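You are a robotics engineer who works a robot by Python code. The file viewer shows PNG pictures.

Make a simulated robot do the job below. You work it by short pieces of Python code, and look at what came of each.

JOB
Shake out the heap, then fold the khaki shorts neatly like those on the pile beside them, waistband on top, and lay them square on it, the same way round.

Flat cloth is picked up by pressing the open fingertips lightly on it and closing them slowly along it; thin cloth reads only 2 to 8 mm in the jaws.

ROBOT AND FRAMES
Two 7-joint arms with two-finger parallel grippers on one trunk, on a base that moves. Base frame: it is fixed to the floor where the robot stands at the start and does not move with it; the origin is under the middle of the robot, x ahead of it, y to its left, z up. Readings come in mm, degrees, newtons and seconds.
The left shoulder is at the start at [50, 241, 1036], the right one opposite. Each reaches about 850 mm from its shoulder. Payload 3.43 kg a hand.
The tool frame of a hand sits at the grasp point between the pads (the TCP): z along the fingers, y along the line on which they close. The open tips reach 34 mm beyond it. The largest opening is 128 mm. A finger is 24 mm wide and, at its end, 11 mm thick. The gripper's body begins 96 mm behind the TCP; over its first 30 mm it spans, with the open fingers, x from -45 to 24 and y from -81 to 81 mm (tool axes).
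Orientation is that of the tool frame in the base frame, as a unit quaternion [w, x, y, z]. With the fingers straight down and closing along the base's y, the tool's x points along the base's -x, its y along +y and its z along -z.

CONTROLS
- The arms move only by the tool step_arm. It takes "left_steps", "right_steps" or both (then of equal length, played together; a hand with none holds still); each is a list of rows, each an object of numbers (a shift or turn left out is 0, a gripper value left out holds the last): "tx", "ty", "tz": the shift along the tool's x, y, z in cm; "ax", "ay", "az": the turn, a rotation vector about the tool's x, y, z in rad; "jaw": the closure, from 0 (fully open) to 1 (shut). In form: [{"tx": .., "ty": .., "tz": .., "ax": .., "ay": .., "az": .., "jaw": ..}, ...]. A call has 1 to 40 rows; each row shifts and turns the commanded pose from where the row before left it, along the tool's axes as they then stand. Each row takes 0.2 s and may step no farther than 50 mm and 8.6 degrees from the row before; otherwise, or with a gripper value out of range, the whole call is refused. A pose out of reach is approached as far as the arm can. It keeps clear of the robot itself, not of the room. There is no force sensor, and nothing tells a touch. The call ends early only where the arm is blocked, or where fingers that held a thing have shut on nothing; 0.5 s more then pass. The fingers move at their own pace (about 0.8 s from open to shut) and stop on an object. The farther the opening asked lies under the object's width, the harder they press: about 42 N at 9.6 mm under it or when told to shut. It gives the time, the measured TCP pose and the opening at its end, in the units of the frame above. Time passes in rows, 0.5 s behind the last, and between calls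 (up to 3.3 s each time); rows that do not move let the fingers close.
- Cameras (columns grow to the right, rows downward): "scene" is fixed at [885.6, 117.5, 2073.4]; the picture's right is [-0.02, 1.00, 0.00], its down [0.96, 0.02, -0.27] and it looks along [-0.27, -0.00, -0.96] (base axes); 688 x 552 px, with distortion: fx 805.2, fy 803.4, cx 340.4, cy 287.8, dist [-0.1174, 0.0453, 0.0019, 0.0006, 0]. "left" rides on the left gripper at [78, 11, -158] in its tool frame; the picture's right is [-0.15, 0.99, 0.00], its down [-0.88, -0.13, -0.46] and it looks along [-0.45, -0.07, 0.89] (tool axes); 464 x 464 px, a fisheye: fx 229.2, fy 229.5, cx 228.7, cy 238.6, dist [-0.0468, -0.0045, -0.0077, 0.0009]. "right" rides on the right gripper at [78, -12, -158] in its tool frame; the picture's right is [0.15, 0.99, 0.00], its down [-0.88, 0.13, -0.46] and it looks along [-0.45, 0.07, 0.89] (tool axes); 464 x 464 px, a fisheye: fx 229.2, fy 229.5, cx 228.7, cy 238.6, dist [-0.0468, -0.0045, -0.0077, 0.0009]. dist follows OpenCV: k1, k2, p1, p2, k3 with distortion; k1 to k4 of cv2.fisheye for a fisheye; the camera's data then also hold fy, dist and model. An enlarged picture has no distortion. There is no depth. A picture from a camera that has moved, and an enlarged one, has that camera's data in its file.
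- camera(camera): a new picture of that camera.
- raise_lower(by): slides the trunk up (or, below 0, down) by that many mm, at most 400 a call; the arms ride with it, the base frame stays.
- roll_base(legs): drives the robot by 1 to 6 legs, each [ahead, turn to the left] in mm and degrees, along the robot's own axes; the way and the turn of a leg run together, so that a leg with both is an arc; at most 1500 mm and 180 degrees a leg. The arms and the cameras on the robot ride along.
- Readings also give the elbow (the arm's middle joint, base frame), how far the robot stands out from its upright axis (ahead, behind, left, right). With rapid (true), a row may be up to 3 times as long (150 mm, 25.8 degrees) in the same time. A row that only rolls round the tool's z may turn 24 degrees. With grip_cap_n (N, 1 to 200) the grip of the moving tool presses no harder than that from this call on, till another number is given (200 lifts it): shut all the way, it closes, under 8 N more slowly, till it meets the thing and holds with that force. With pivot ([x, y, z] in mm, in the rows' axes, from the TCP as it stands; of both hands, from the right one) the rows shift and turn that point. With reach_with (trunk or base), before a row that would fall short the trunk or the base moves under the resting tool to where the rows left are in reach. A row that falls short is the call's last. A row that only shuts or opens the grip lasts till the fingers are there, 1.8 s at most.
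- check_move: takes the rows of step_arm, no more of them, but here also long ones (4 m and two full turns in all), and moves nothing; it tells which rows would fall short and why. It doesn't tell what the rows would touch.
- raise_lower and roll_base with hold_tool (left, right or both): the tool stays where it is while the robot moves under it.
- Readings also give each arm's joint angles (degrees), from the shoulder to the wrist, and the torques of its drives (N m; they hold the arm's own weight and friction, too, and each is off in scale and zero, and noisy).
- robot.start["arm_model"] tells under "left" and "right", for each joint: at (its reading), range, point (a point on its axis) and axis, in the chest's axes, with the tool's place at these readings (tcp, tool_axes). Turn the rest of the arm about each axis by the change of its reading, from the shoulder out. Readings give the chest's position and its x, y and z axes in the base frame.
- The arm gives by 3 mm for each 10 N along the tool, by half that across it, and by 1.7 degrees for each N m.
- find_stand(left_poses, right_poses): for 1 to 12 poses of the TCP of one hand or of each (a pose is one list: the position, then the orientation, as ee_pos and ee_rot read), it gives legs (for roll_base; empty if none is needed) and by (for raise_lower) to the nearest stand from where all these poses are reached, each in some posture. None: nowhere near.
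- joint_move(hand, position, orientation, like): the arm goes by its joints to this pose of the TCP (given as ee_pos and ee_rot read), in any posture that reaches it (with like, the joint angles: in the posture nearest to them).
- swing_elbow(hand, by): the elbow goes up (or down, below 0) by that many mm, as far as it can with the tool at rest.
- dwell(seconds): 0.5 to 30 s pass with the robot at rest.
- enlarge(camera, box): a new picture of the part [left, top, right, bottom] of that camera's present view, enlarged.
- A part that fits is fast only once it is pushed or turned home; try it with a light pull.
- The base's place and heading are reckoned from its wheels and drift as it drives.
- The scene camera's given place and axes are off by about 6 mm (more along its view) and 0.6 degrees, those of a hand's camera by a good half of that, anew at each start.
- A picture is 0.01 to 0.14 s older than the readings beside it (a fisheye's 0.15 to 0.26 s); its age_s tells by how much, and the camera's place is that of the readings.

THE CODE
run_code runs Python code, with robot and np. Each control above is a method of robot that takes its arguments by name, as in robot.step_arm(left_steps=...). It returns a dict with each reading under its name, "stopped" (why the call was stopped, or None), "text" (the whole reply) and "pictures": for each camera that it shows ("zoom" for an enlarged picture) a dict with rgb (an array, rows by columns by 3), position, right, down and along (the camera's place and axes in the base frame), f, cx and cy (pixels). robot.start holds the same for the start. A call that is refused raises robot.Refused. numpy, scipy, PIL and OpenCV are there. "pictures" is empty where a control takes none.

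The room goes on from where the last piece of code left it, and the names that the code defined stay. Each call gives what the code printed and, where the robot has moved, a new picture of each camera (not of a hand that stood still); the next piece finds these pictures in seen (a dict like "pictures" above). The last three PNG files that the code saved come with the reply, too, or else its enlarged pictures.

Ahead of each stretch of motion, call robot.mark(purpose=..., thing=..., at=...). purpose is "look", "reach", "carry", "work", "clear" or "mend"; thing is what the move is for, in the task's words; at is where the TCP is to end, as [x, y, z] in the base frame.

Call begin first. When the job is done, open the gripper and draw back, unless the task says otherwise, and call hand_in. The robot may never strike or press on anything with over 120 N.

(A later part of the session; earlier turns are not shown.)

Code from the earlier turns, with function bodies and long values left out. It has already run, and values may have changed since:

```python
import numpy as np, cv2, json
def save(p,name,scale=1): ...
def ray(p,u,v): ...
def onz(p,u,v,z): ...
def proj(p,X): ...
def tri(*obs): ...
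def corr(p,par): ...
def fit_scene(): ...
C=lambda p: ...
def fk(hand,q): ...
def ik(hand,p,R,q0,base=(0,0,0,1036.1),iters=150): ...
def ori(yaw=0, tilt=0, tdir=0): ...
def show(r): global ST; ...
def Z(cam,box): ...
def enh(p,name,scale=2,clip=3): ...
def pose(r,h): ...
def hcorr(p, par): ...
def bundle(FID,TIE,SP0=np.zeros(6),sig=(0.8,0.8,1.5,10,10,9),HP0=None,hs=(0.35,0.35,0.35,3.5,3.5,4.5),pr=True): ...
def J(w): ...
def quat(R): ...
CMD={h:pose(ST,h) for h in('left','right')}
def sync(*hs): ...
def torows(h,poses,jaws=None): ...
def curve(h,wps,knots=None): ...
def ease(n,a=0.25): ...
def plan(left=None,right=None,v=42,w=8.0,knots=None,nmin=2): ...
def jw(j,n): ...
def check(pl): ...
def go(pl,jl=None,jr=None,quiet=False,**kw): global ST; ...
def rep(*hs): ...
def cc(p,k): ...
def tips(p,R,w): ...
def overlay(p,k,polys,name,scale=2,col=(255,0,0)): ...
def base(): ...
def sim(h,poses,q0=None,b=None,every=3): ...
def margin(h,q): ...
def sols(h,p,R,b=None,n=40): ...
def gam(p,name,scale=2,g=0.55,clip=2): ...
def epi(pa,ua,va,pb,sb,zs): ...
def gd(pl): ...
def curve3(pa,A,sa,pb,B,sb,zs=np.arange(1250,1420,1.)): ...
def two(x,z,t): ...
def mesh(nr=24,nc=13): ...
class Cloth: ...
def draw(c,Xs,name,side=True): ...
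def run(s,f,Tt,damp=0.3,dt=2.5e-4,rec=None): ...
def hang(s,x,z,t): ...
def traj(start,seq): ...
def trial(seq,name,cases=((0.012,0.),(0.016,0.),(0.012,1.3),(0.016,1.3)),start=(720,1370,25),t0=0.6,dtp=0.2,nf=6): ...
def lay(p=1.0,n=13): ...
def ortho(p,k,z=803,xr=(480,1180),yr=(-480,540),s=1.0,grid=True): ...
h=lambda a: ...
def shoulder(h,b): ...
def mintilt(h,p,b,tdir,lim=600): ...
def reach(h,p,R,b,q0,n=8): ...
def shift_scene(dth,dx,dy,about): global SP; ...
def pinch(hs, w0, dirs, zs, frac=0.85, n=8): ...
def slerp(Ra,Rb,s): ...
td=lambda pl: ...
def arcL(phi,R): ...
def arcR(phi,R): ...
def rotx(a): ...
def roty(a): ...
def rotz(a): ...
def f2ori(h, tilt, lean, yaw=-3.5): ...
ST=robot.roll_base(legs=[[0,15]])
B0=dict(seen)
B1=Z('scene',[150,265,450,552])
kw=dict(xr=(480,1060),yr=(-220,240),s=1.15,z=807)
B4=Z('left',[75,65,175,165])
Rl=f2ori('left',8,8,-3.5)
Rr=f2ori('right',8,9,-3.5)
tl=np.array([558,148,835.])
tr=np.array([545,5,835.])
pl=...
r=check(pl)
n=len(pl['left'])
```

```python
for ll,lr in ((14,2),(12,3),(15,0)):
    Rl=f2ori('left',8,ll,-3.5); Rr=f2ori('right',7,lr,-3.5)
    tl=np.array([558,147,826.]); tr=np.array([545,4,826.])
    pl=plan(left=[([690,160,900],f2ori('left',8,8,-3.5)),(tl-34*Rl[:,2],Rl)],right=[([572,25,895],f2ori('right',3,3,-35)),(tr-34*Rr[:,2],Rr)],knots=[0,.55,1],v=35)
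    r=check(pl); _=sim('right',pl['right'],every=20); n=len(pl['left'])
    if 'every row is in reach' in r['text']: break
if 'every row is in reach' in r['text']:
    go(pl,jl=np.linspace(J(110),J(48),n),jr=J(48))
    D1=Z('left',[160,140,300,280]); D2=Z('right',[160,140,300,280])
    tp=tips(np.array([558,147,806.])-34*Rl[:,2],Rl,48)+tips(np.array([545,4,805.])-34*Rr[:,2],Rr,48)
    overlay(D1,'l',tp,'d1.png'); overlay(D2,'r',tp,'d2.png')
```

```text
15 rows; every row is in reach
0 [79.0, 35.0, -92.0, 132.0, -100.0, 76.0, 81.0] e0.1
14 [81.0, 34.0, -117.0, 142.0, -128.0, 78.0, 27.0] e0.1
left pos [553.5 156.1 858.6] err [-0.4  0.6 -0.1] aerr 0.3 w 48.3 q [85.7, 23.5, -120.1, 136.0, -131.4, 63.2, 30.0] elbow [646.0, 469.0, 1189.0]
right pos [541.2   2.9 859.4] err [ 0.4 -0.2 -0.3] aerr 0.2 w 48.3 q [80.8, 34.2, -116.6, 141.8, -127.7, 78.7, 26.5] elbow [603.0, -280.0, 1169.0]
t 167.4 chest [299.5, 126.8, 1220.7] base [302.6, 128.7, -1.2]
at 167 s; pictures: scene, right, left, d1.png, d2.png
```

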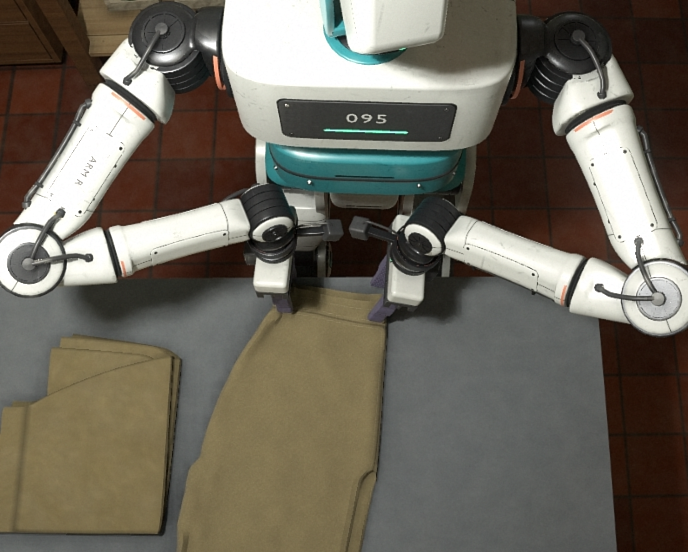

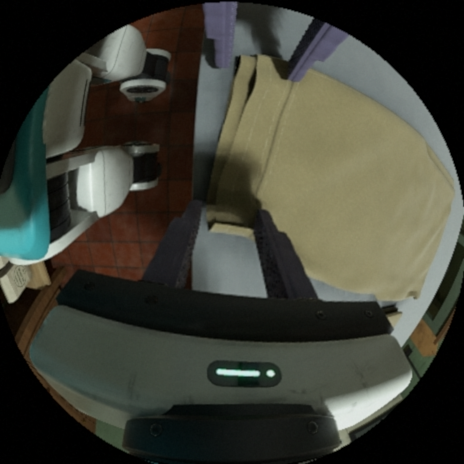

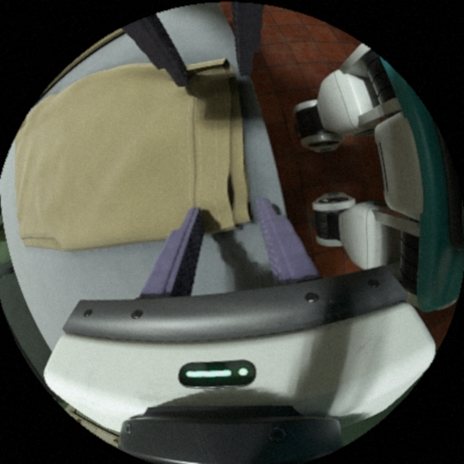

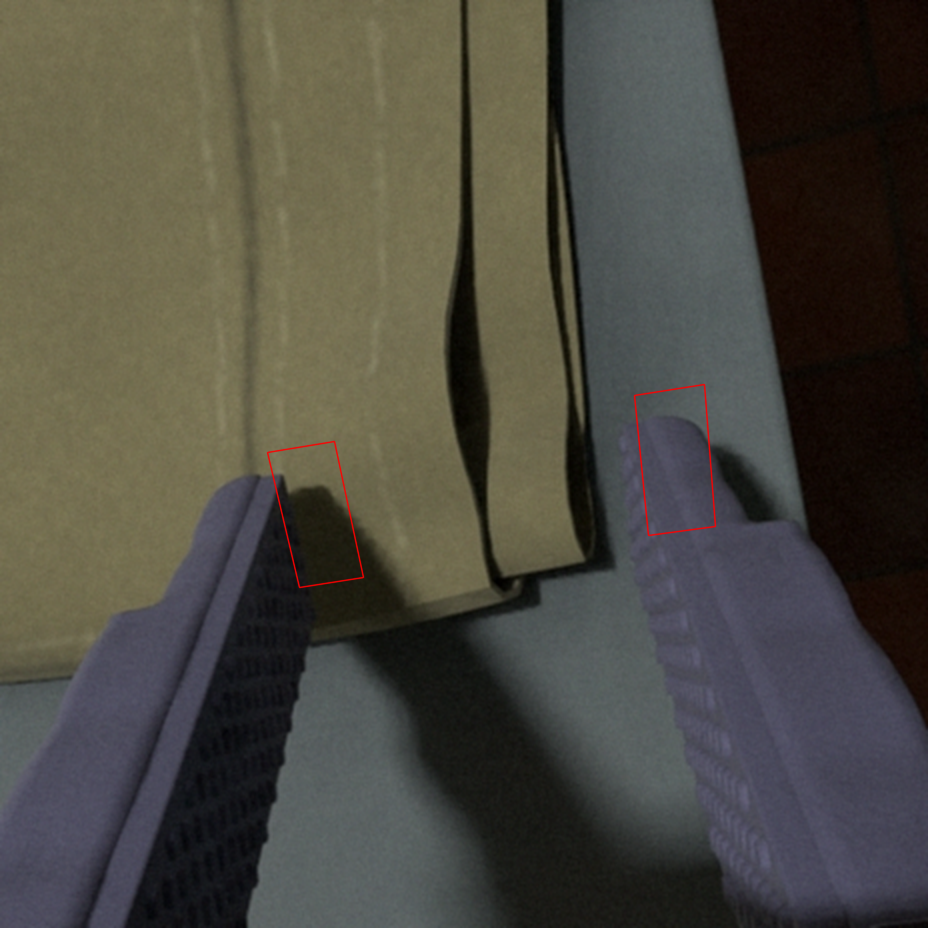

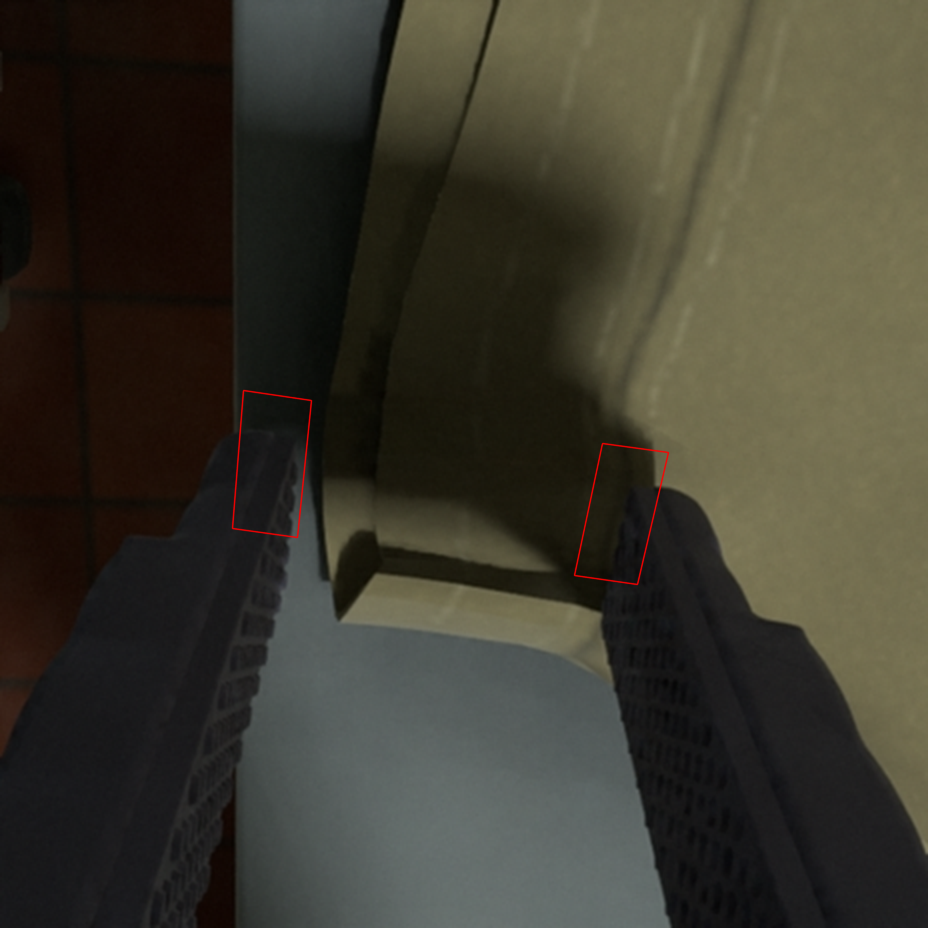

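```python
def closing(far,Rfun,w0,sgn,n=9,drag=0.12,wend=6):
    # far: point of the inner finger's tip (pad face), kept nearly in place; sgn*tool y points from the centre to the inner finger
    ws=list(np.linspace(w0,0,n+1)[1:])+[0,0]; wl=[w0]+ws[:-1]; out=[]
    for w in wl:
        w=max(w,wend); s=(w0-w)/(w0-wend); R=Rfun(s); y=sgn*R[:,1]; yh=np.array([y[0],y[1],0.])
        tip=np.array(far,float)-y*w/2-yh*drag*(w0-w)/2
        out.append((tip-34*R[:,2],R))
    return out,[J(w) for w in ws]
tl=np.array([560.5,147,804.]); tr=np.array([544,2,801.])
farL=tl-Rl[:,1]*25; farR=tr+Rr[:,1]*24; print(farL,farR)
pl=plan(left=[(tl-34*Rl[:,2],Rl)],right=[(tr-34*Rr[:,2],Rr)],v=12); r=check(pl)
if 'every row is in reach' in r['text']:
    go(pl,jl=J(50),jr=J(48))
```

```text
[585.2 145.5 807.5] [567.8   0.5 803.9]
3 rows; every row is in reach
left pos [556.5 156.4 839.8] err [0.1 0.9 3.1] aerr 0.3 w 48.3 q [83.1, 23.5, -121.7, 133.2, -134.1, 61.7, 29.0] elbow [644.0, 470.0, 1176.0]
right pos [539.6   1.9 837.9] err [-0.2  0.8  3.2] aerr 0.2 w 48.3 q [78.4, 33.8, -119.6, 139.4, -132.0, 76.6, 26.6] elbow [602.0, -278.0, 1159.0]
t 168.5 chest [299.1, 127.2, 1221.9] base [302.6, 128.7, -1.2]
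at 168 s; pictures: scene, right, left
```

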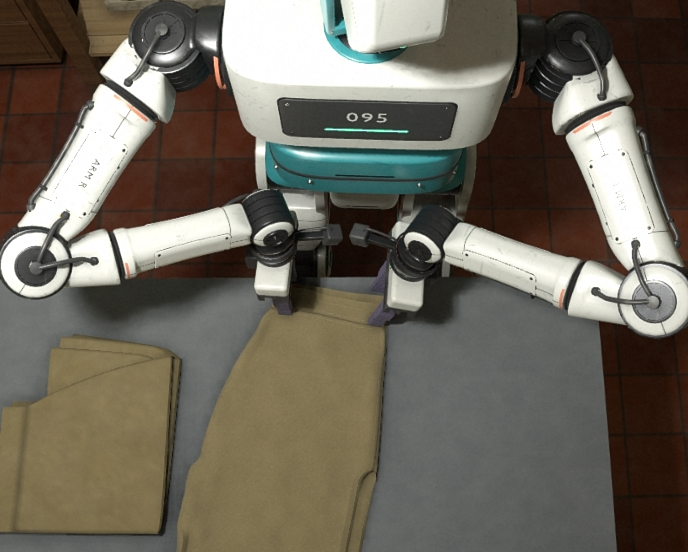

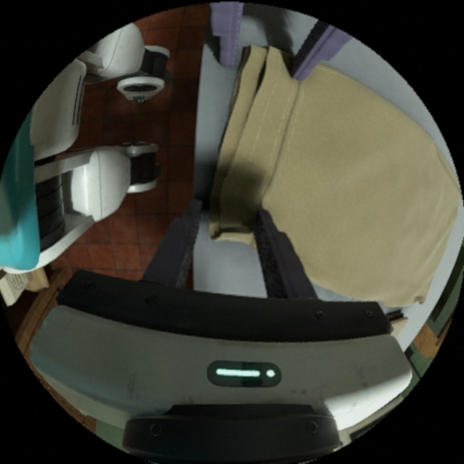

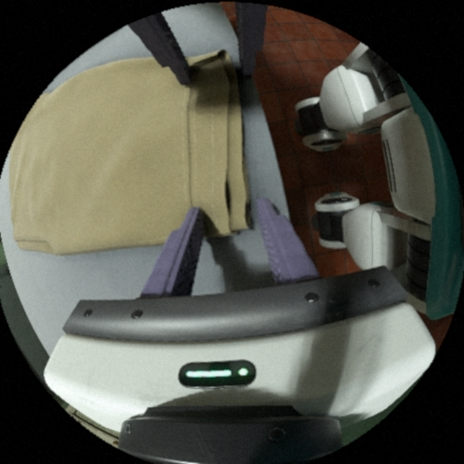

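```python
robot.mark(purpose='work',thing='fold the waistband of the khaki shorts over the legs',at=[1020,125,850])
farL=tl-Rl[:,1]*24+[0,0,-0.8]; farR=tr+Rr[:,1]*24+[0,0,-0.3]
a,j=closing(farL,lambda s:f2ori('left',8+5*s,14,-3.5),48,-1)
b,j=closing(farR,lambda s:f2ori('right',7+3*s,2,-3.5),48,+1)
pl={'left':a,'right':b}; r=check(pl)
if 'every row is in reach' in r['text']:
    go(pl,jl=j,jr=j)
    z1_=Z('left',[165,150,295,280]); z2_=Z('right',[165,150,295,280]); gam(np.hstack([z1_['rgb'],z2_['rgb']]),'z.png',1.6,0.7)
```

```text
11 rows; every row is in reach
left pos [570.4 154.6 839.7] err [-1.5  0.1  1.7] aerr 0.3 w 7.7 q [82.1, 23.4, -122.1, 133.4, -140.3, 64.2, 30.7] elbow [643.0, 469.0, 1171.0]
right pos [553.5   3.6 842.3] err [-2.9  3.5  5.7] aerr 0.5 w 4.9 q [79.0, 33.9, -119.2, 139.3, -133.9, 77.4, 26.8] elbow [602.0, -278.0, 1161.0]
t 171.2 chest [298.2, 127.5, 1221.5] base [302.6, 128.7, -1.2]
at 171 s; pictures: scene, right, left, z.png
```

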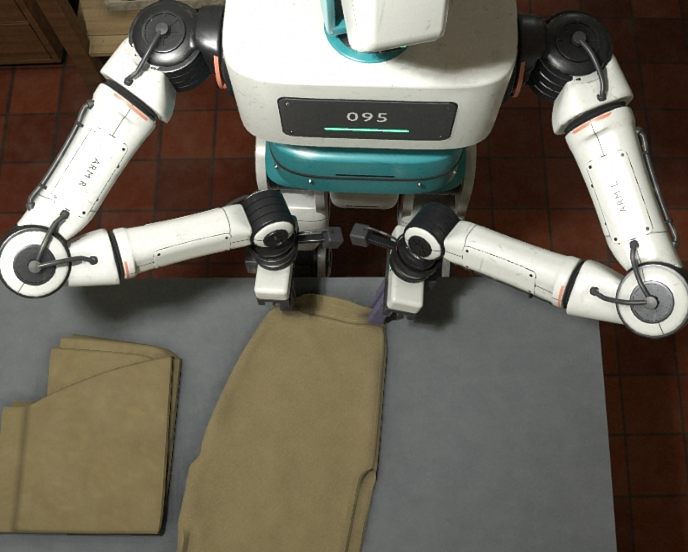

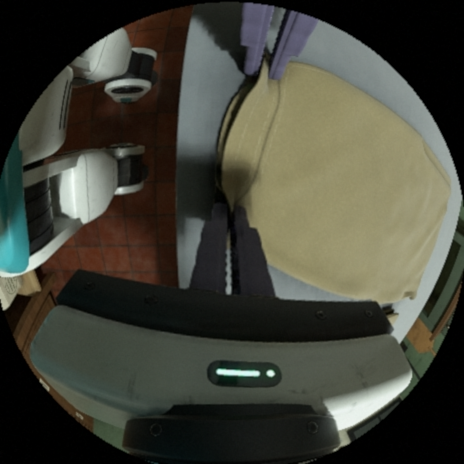

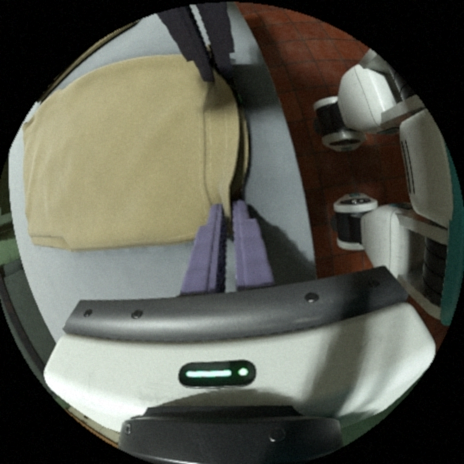

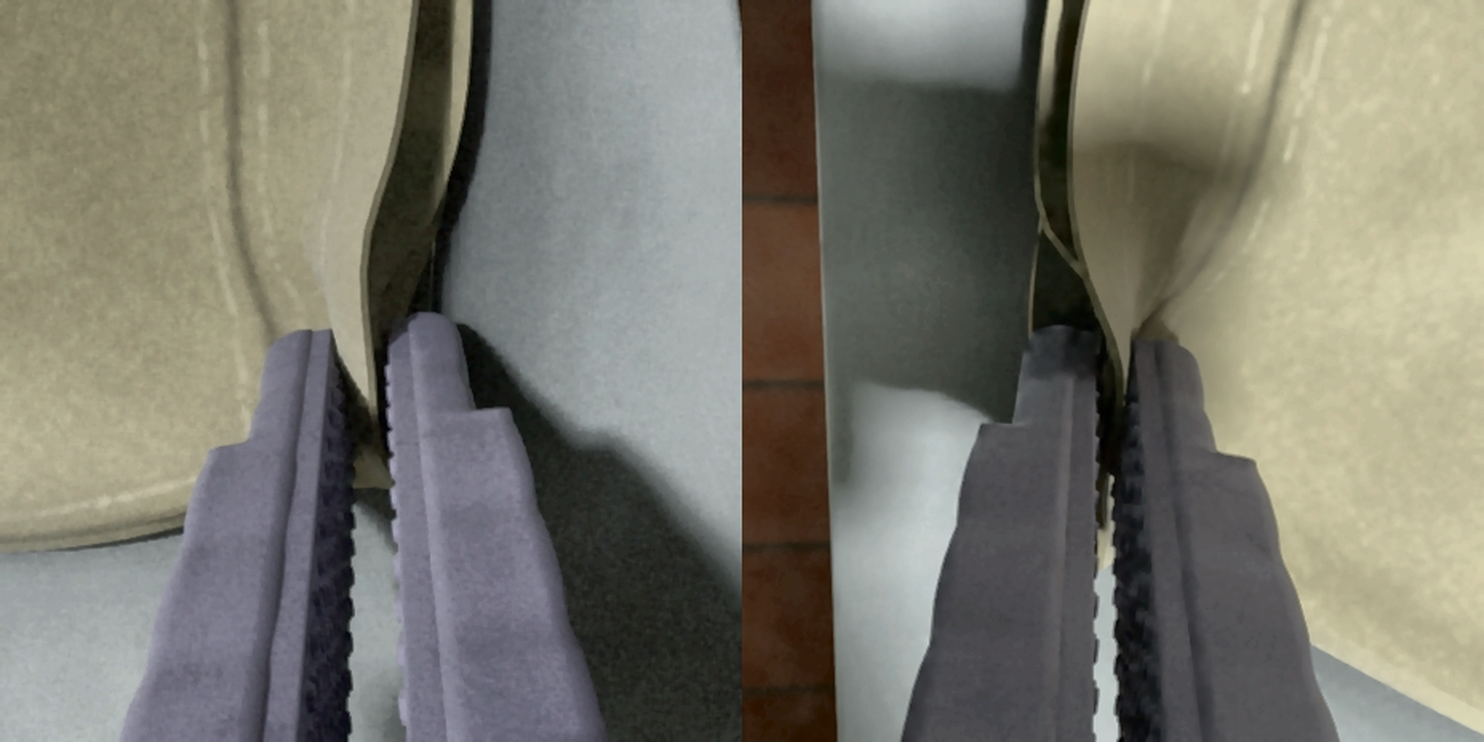

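```python
tipL0=CMD['left'][0]+34*CMD['left'][1][:,2]; tipR0=CMD['right'][0]+34*CMD['right'][1][:,2]; print(tipL0,tipR0)
Rl=CMD['left'][1]; Rr=CMD['right'][1]
d=np.array([26,-1,55.])
pl=plan(left=[(tipL0+d-34*Rl[:,2],Rl)],right=[(tipR0+d-34*Rr[:,2],Rr)],v=20); r=check(pl)
if 'every row is in reach' in r['text']:
    go(pl)
    z1_=Z('left',[150,30,330,260]); z2_=Z('right',[130,30,310,260]); z3_=Z('left',[165,150,295,280]); z4_=Z('right',[165,150,295,280]); gam(np.hstack([z3_['rgb'],z4_['rgb']]),'z.png',1.6,0.6); gam(np.hstack([z1_['rgb'],z2_['rgb']]),'z2.png',1.6,0.6)
```

```text
[578.9 145.9 805.9] [562.4   0.9 803.1]
4 rows; every row is in reach
left pos [597.9 154.2 893.7] err [-0.   0.7  0.7] aerr 0.1 w 4.5 q [91.7, 25.9, -116.8, 135.1, -126.7, 62.7, 25.3] elbow [643.0, 481.0, 1221.0]
right pos [582.6  -0.4 892.5] err [0.2 0.5 0.9] aerr 0.3 w 3.8 q [87.9, 36.8, -113.3, 140.4, -120.6, 77.2, 20.9] elbow [601.0, -291.0, 1205.0]
t 172.6 chest [299.5, 126.9, 1221.7] base [302.6, 128.7, -1.2]
at 173 s; pictures: scene, right, left, z.png, z2.png
```

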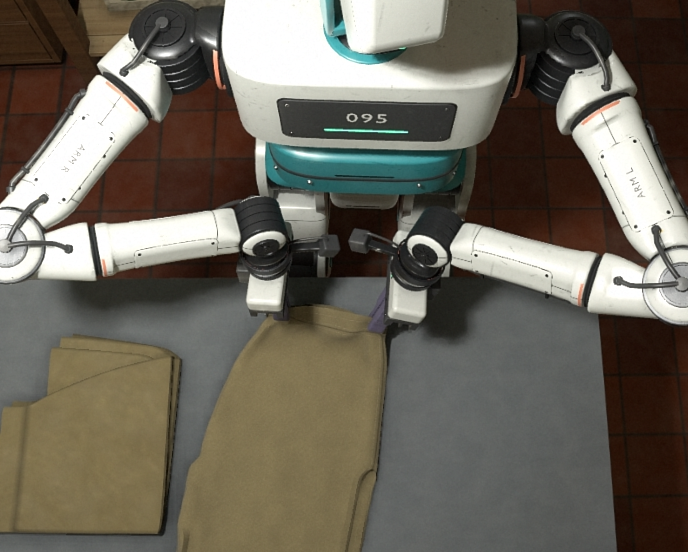

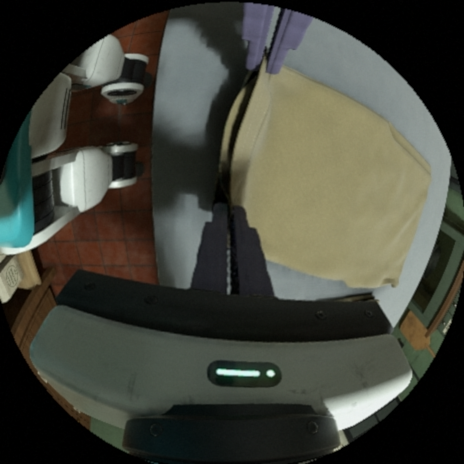

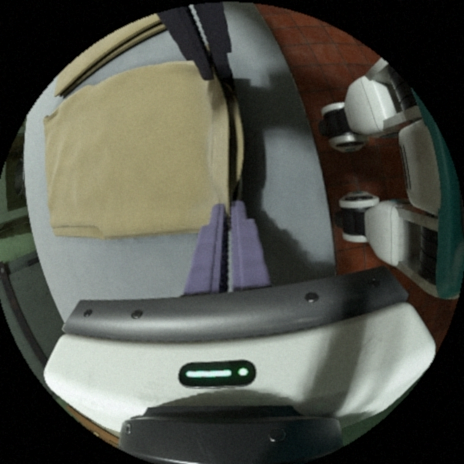

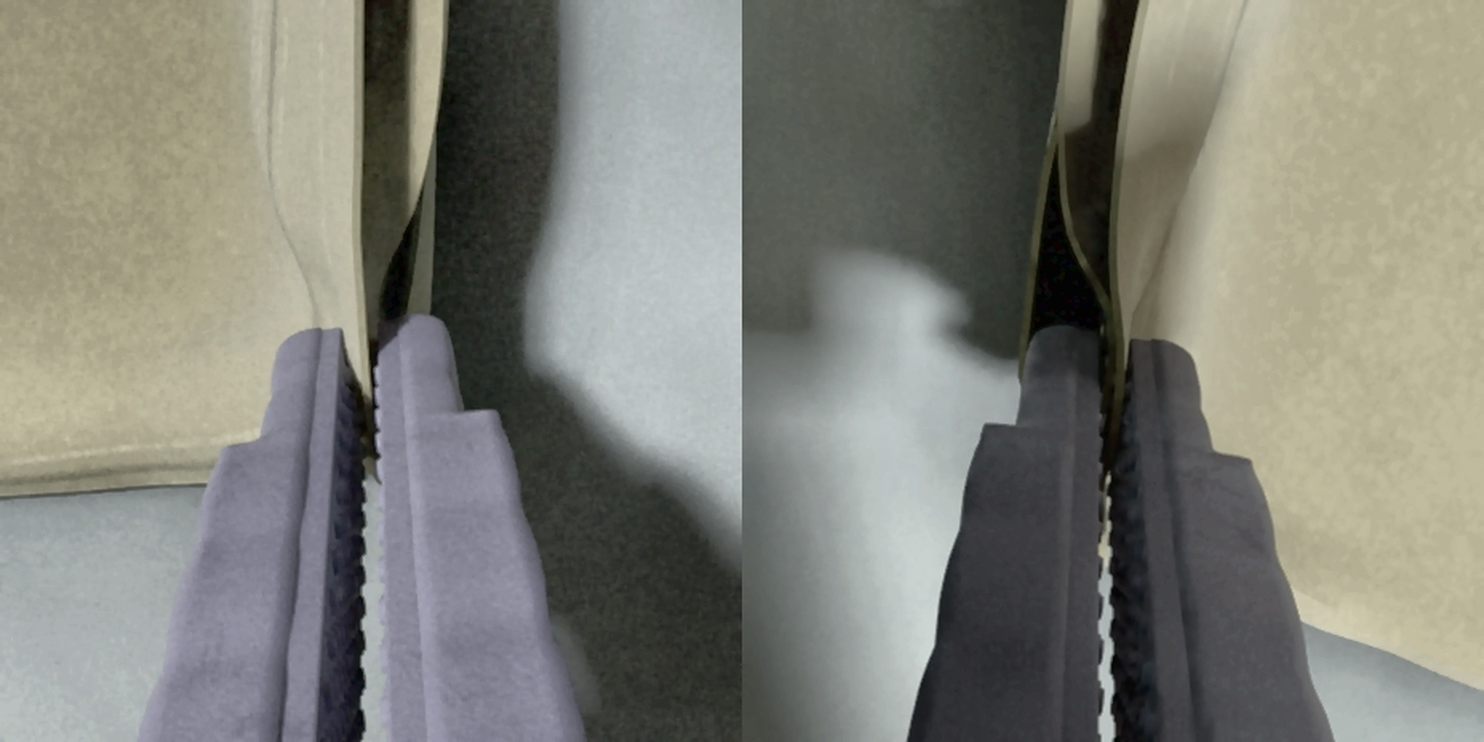

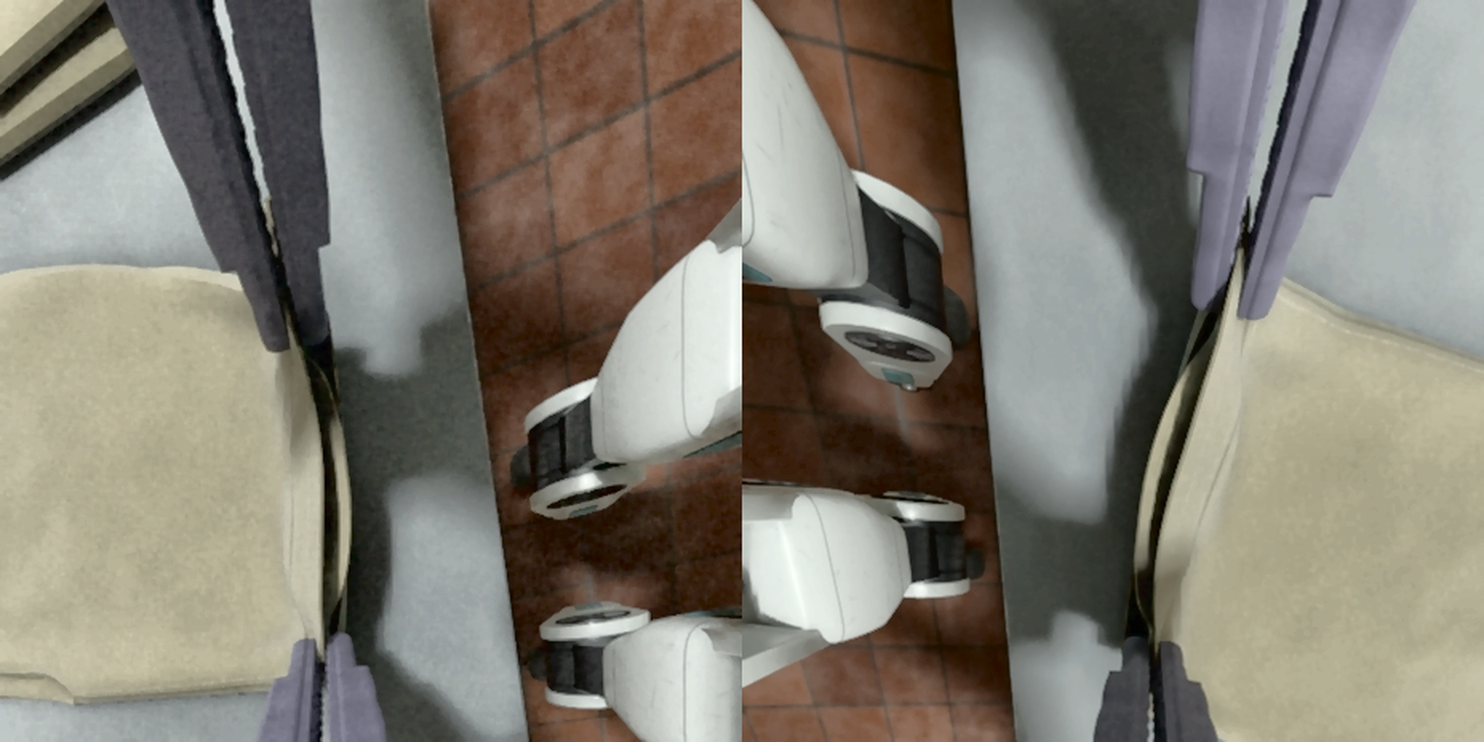

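```python
E1_=Z('right',[200,150,260,225]); E2_=Z('left',[200,55,260,125]); E3_=Z('left',[205,150,265,220])
gam(E1_,'e1.png',2,0.45,3); gam(E2_,'e2.png',2,0.45,3); gam(E3_,'e3.png',2,0.45,3)
```

```text
at 176 s; pictures: e1.png, e2.png, e3.png
```

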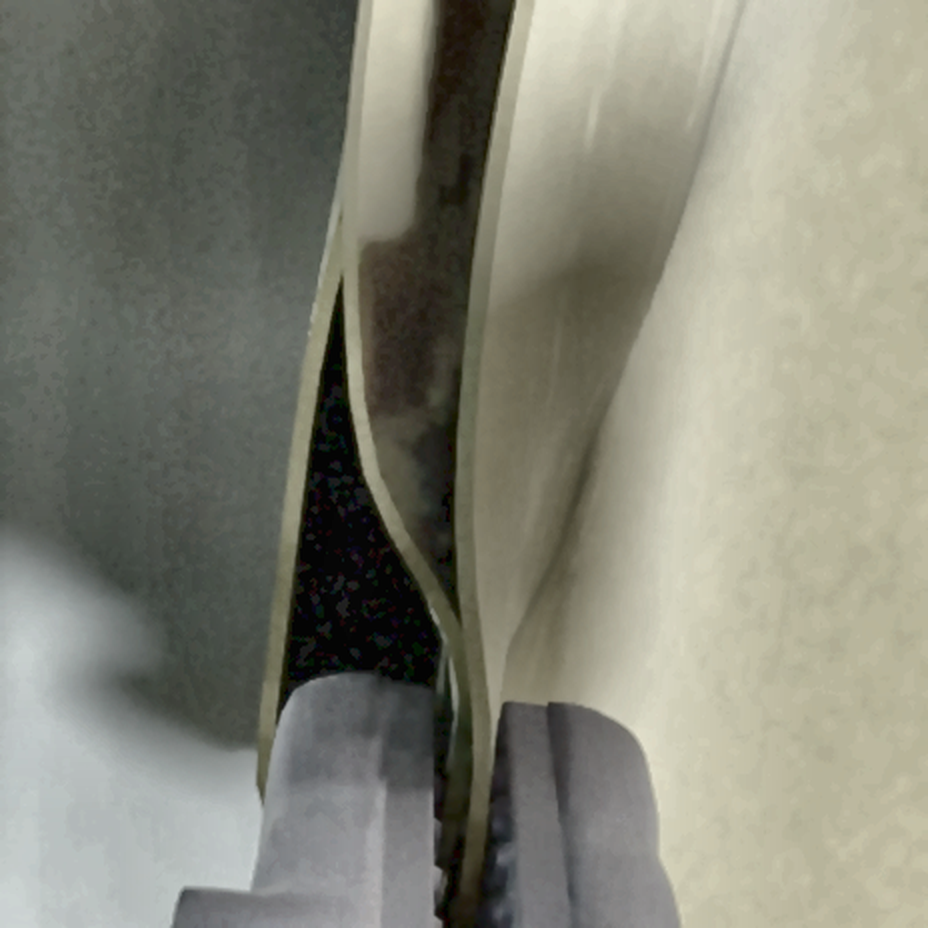

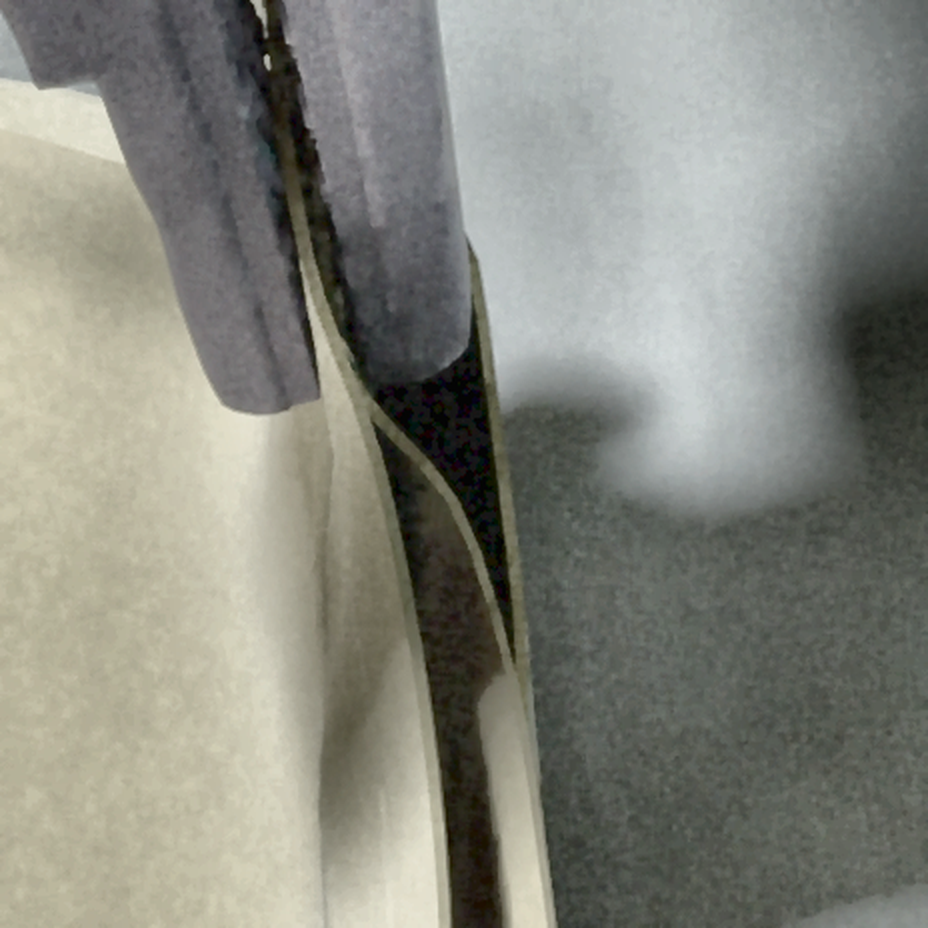

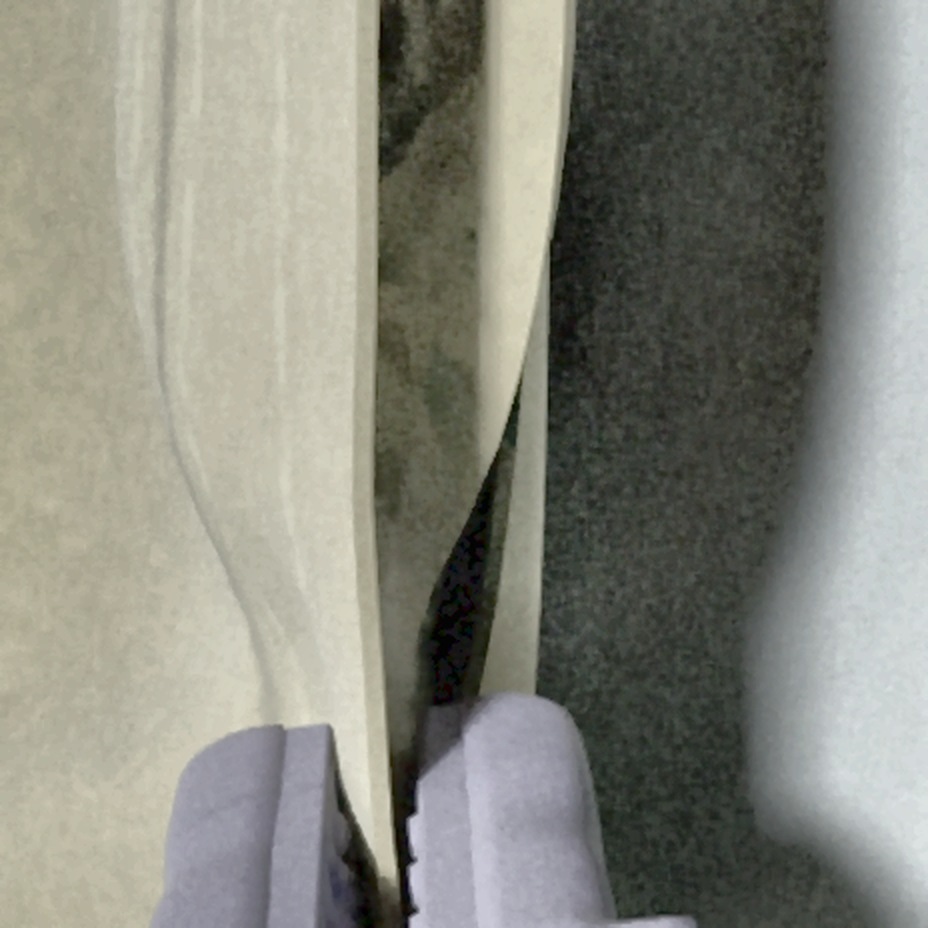

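```python
ps=robot.camera(camera='scene')['pictures']['scene']
pl_=robot.camera(camera='left')['pictures']['left']
pr_=robot.camera(camera='right')['pictures']['right']
gam(pl_,'l.png',2,0.7); gam(pr_,'r.png',2,0.7)
zs=Z('scene',[150,130,430,410]); save(zs['rgb'],'s.png')
rep()
```

```text
left pos [597.9 154.2 893.7] err [-0.   0.7  0.7] aerr 0.1 w 4.5 q [91.7, 25.9, -116.8, 135.1, -126.7, 62.7, 25.3] elbow [643.0, 481.0, 1221.0]
right pos [582.6  -0.4 892.5] err [0.2 0.5 0.9] aerr 0.3 w 3.8 q [87.9, 36.8, -113.3, 140.4, -120.6, 77.2, 20.9] elbow [601.0, -291.0, 1205.0]
t 172.6 chest [299.5, 126.9, 1221.7] base [302.6, 128.7, -1.2]
at 181 s; pictures: l.png, r.png, s.png
```

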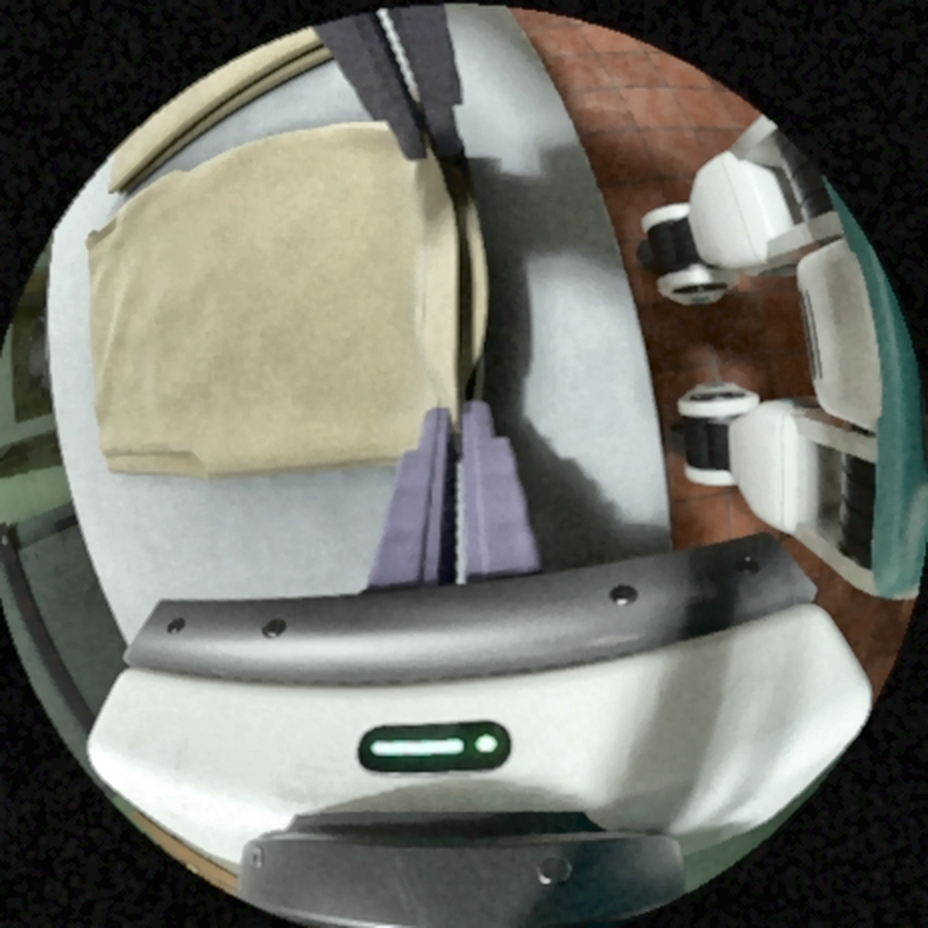

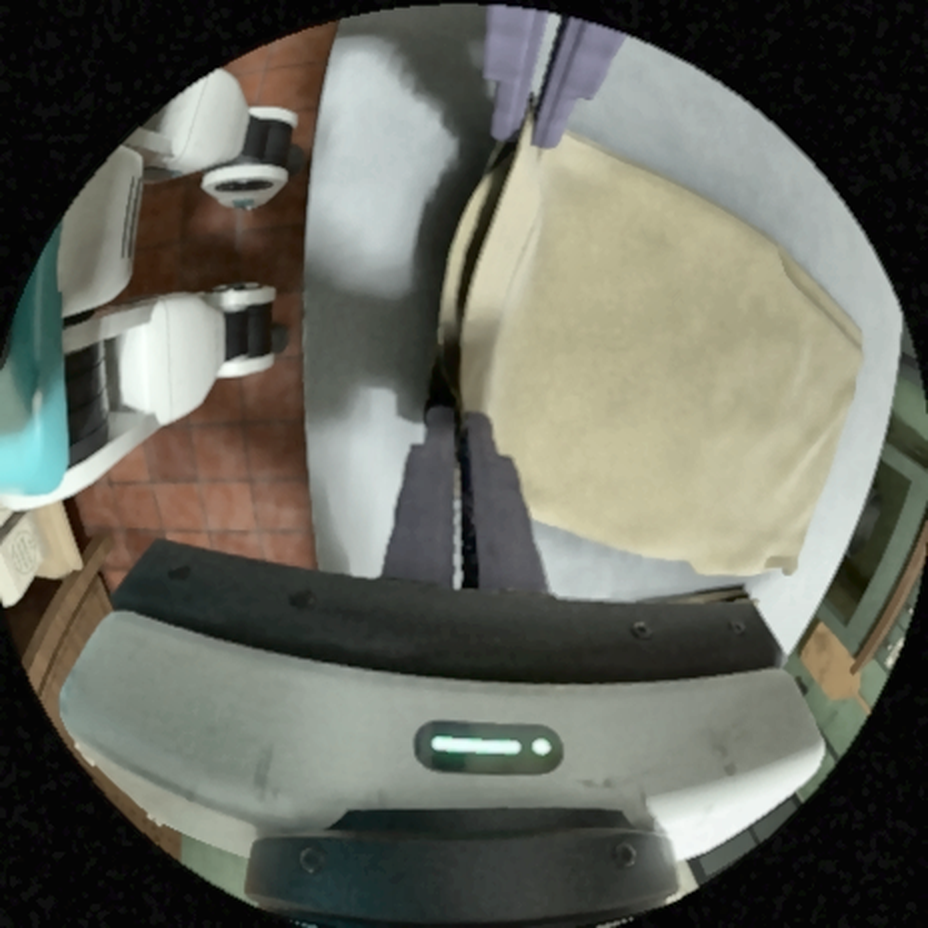

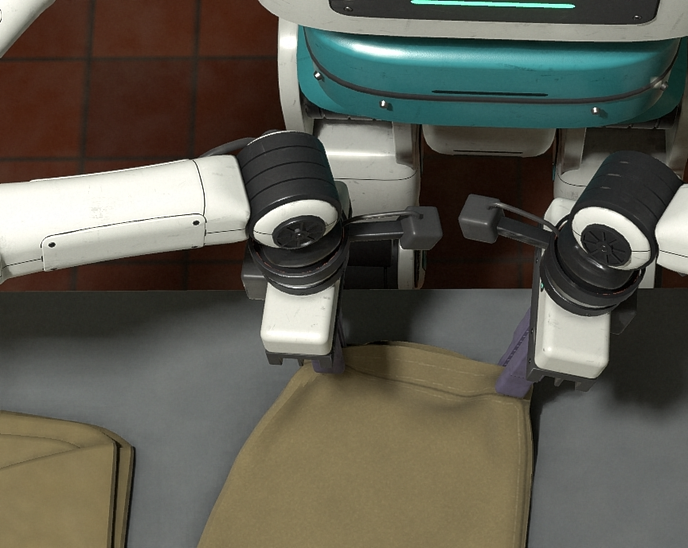

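```python
a1=Z('left',[190,20,290,120]); gam(a1,'a.png',1.5,0.5)
a2=Z('right',[180,130,280,230]); gam(a2,'b.png',1.5,0.45)
a3=Z('left',[180,130,280,230]); gam(a3,'c.png',1.5,0.45)
```

```text
at 182 s; pictures: a.png, b.png, c.png
```

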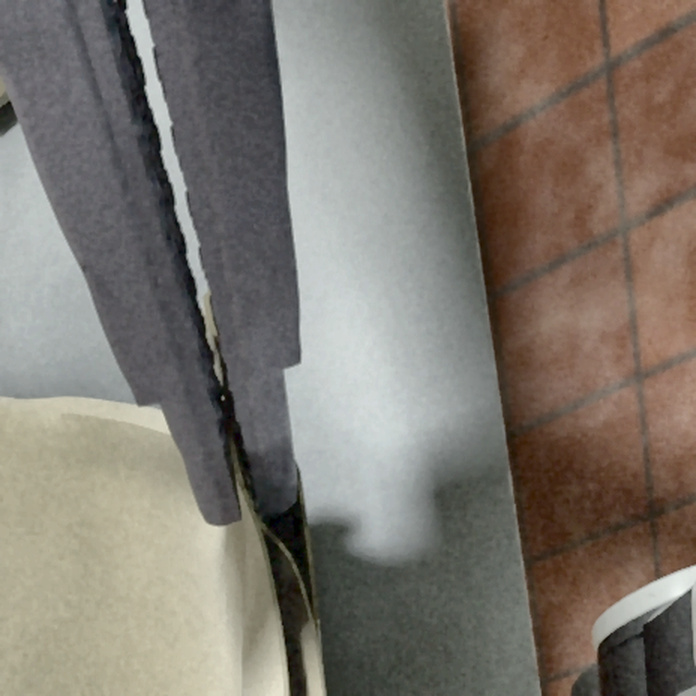

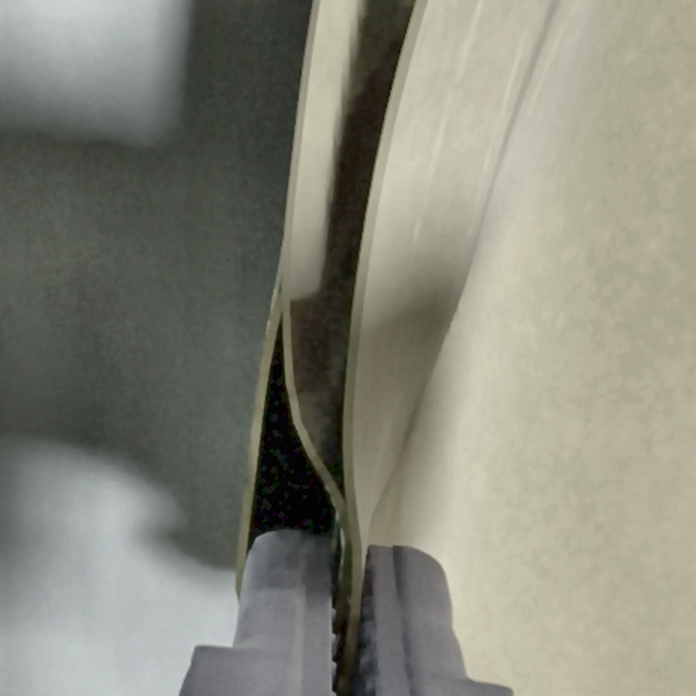

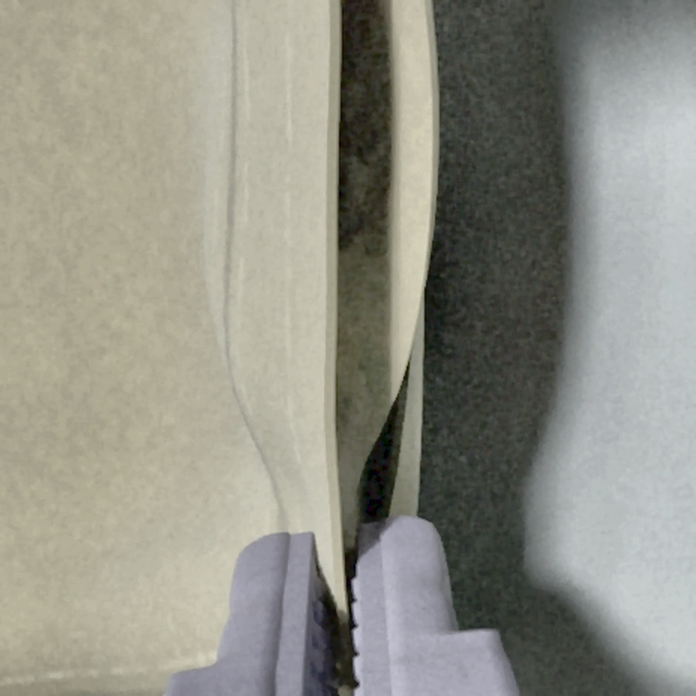

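```python
def tp(tip,R): return (np.array(tip,float)-34*R[:,2],R)
def tipof(h):
    p,R=CMD[h]; return p+34*R[:,2]
print(tipof('left'),tipof('right'))
b0=base()
for t in (28,32,36,42,48):
    for (xl,xr) in ((1040,1033),(1085,1078)):
        print(t,xl,reach('left',*tp((xl,123,818),f2ori('left',t,14)),b0,ST['left_joint angles']),reach('right',*tp((xr,-23,818),f2ori('right',t,3)),b0,ST['right_joint angles']))
```

```text
[604.9 144.9 860.9] [588.4  -0.1 858.1]
28 1040 ([74, -11, -100, 8, -78, 42, -81], np.float64(4.6)) ([78, 8, -105, 37, -100, 46, -50], np.float64(0.2))
28 1085 ([74, -7, -100, 15, -82, 36, -76], np.float64(38.8)) ([74, -8, -98, 4, -89, 43, -76], np.float64(17.9))
32 1040 ([75, -4, -106, 24, -84, 36, -67], np.float64(0.2)) ([79, 12, -108, 45, -108, 42, -40], np.float64(0.2))
32 1085 ([73, -7, -100, 14, -83, 33, -76], np.float64(30.0)) ([74, -5, -98, 8, -94, 40, -70], np.float64(7.7))
36 1040 ([77, 0, -112, 35, -91, 29, -54], np.float64(0.4)) ([79, 14, -110, 51, -117, 40, -30], np.float64(0.4))
36 1085 ([71, -13, -99, 4, -77, 31, -86], np.float64(21.1)) ([74, -1, -102, 17, -100, 37, -60], np.float64(0.4))
42 1040 ([79, 3, -121, 44, -108, 22, -30], np.float64(0.3)) ([79, 16, -112, 58, -131, 38, -15], np.float64(0.1))
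42 1085 ([70, -11, -102, 8, -80, 25, -81], np.float64(8.7)) ([75, 6, -109, 34, -116, 32, -36], np.float64(0.2))
48 1040 ([78, 5, -121, 50, -137, 21, -5], np.float64(0.4)) ([77, 18, -113, 62, -147, 38, -1], np.float64(0.1))
48 1085 ([70, -8, -112, 15, -86, 17, -67], np.float64(0.5)) ([75, 9, -113, 42, -134, 30, -16], np.float64(0.5))
at 182 s; pictures: none, as the robot has not moved
```

```python
pl=plan(left=[tp((700,140,945),f2ori('left',15,14)),tp((812,134,1015),f2ori('left',18,14))],
        right=[tp((686,-5,945),f2ori('right',13,2.5)),tp((802,-11,1017),f2ori('right',17,3))],v=30)
print(td(pl)); r=check(pl)
if 'every row is in reach' in r['text']:
    robot.mark(purpose='work',thing='khaki shorts: fold the waistband over the legs',at=[1020,130,845])
    go(pl)
```

```text
[145, 145, 145, 145, 145, 145, 145, 145, 145, 145, 145]
11 rows; every row is in reach
left pos [ 802.6  143.5 1046.4] err [0.3 0.7 0. ] aerr 0.4 w 4.5 q [106.9, 27.0, -102.9, 101.7, -88.9, 62.7, -18.9] elbow [630.0, 485.1, 1300.0]
right pos [ 792.3  -11.7 1049.6] err [0.3 0.5 0.1] aerr 0.2 w 3.8 q [104.5, 37.2, -97.8, 107.6, -94.3, 79.6, -16.9] elbow [593.0, -291.0, 1284.0]
t 185.0 chest [299.6, 126.9, 1221.5] base [302.6, 128.7, -1.2]
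at 185 s; pictures: scene, right, left
```

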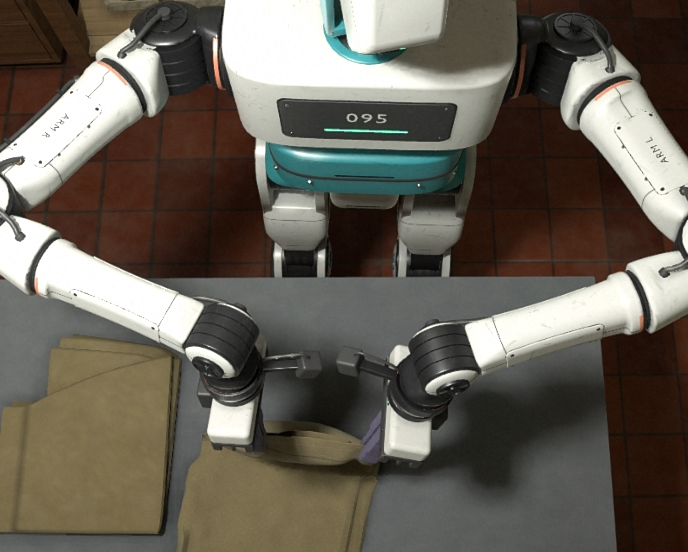

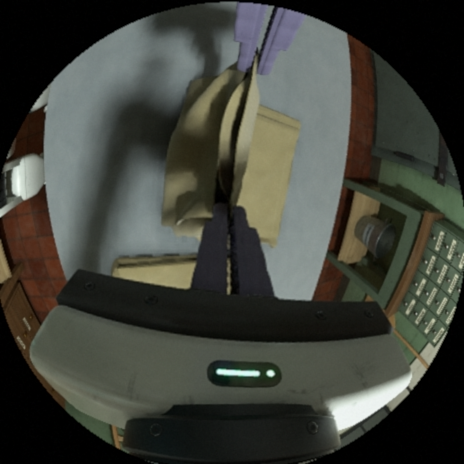

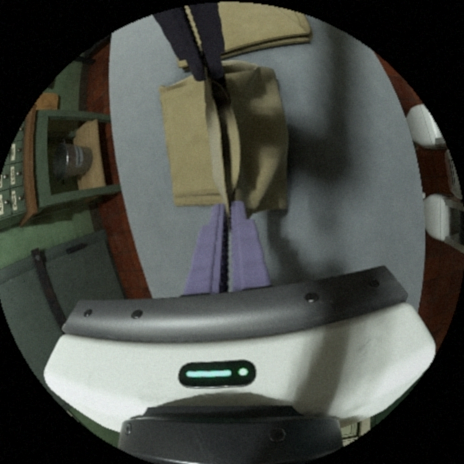

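```python
a1=Z('left',[140,40,320,220]); gam(a1,'a.png',2,0.5)
a2=Z('right',[140,60,320,250]); gam(a2,'b.png',2,0.5)
a3=Z('scene',[160,380,410,552]); gam(a3,'c.png',1.5,0.7)
```

```text
at 186 s; pictures: a.png, b.png, c.png
```

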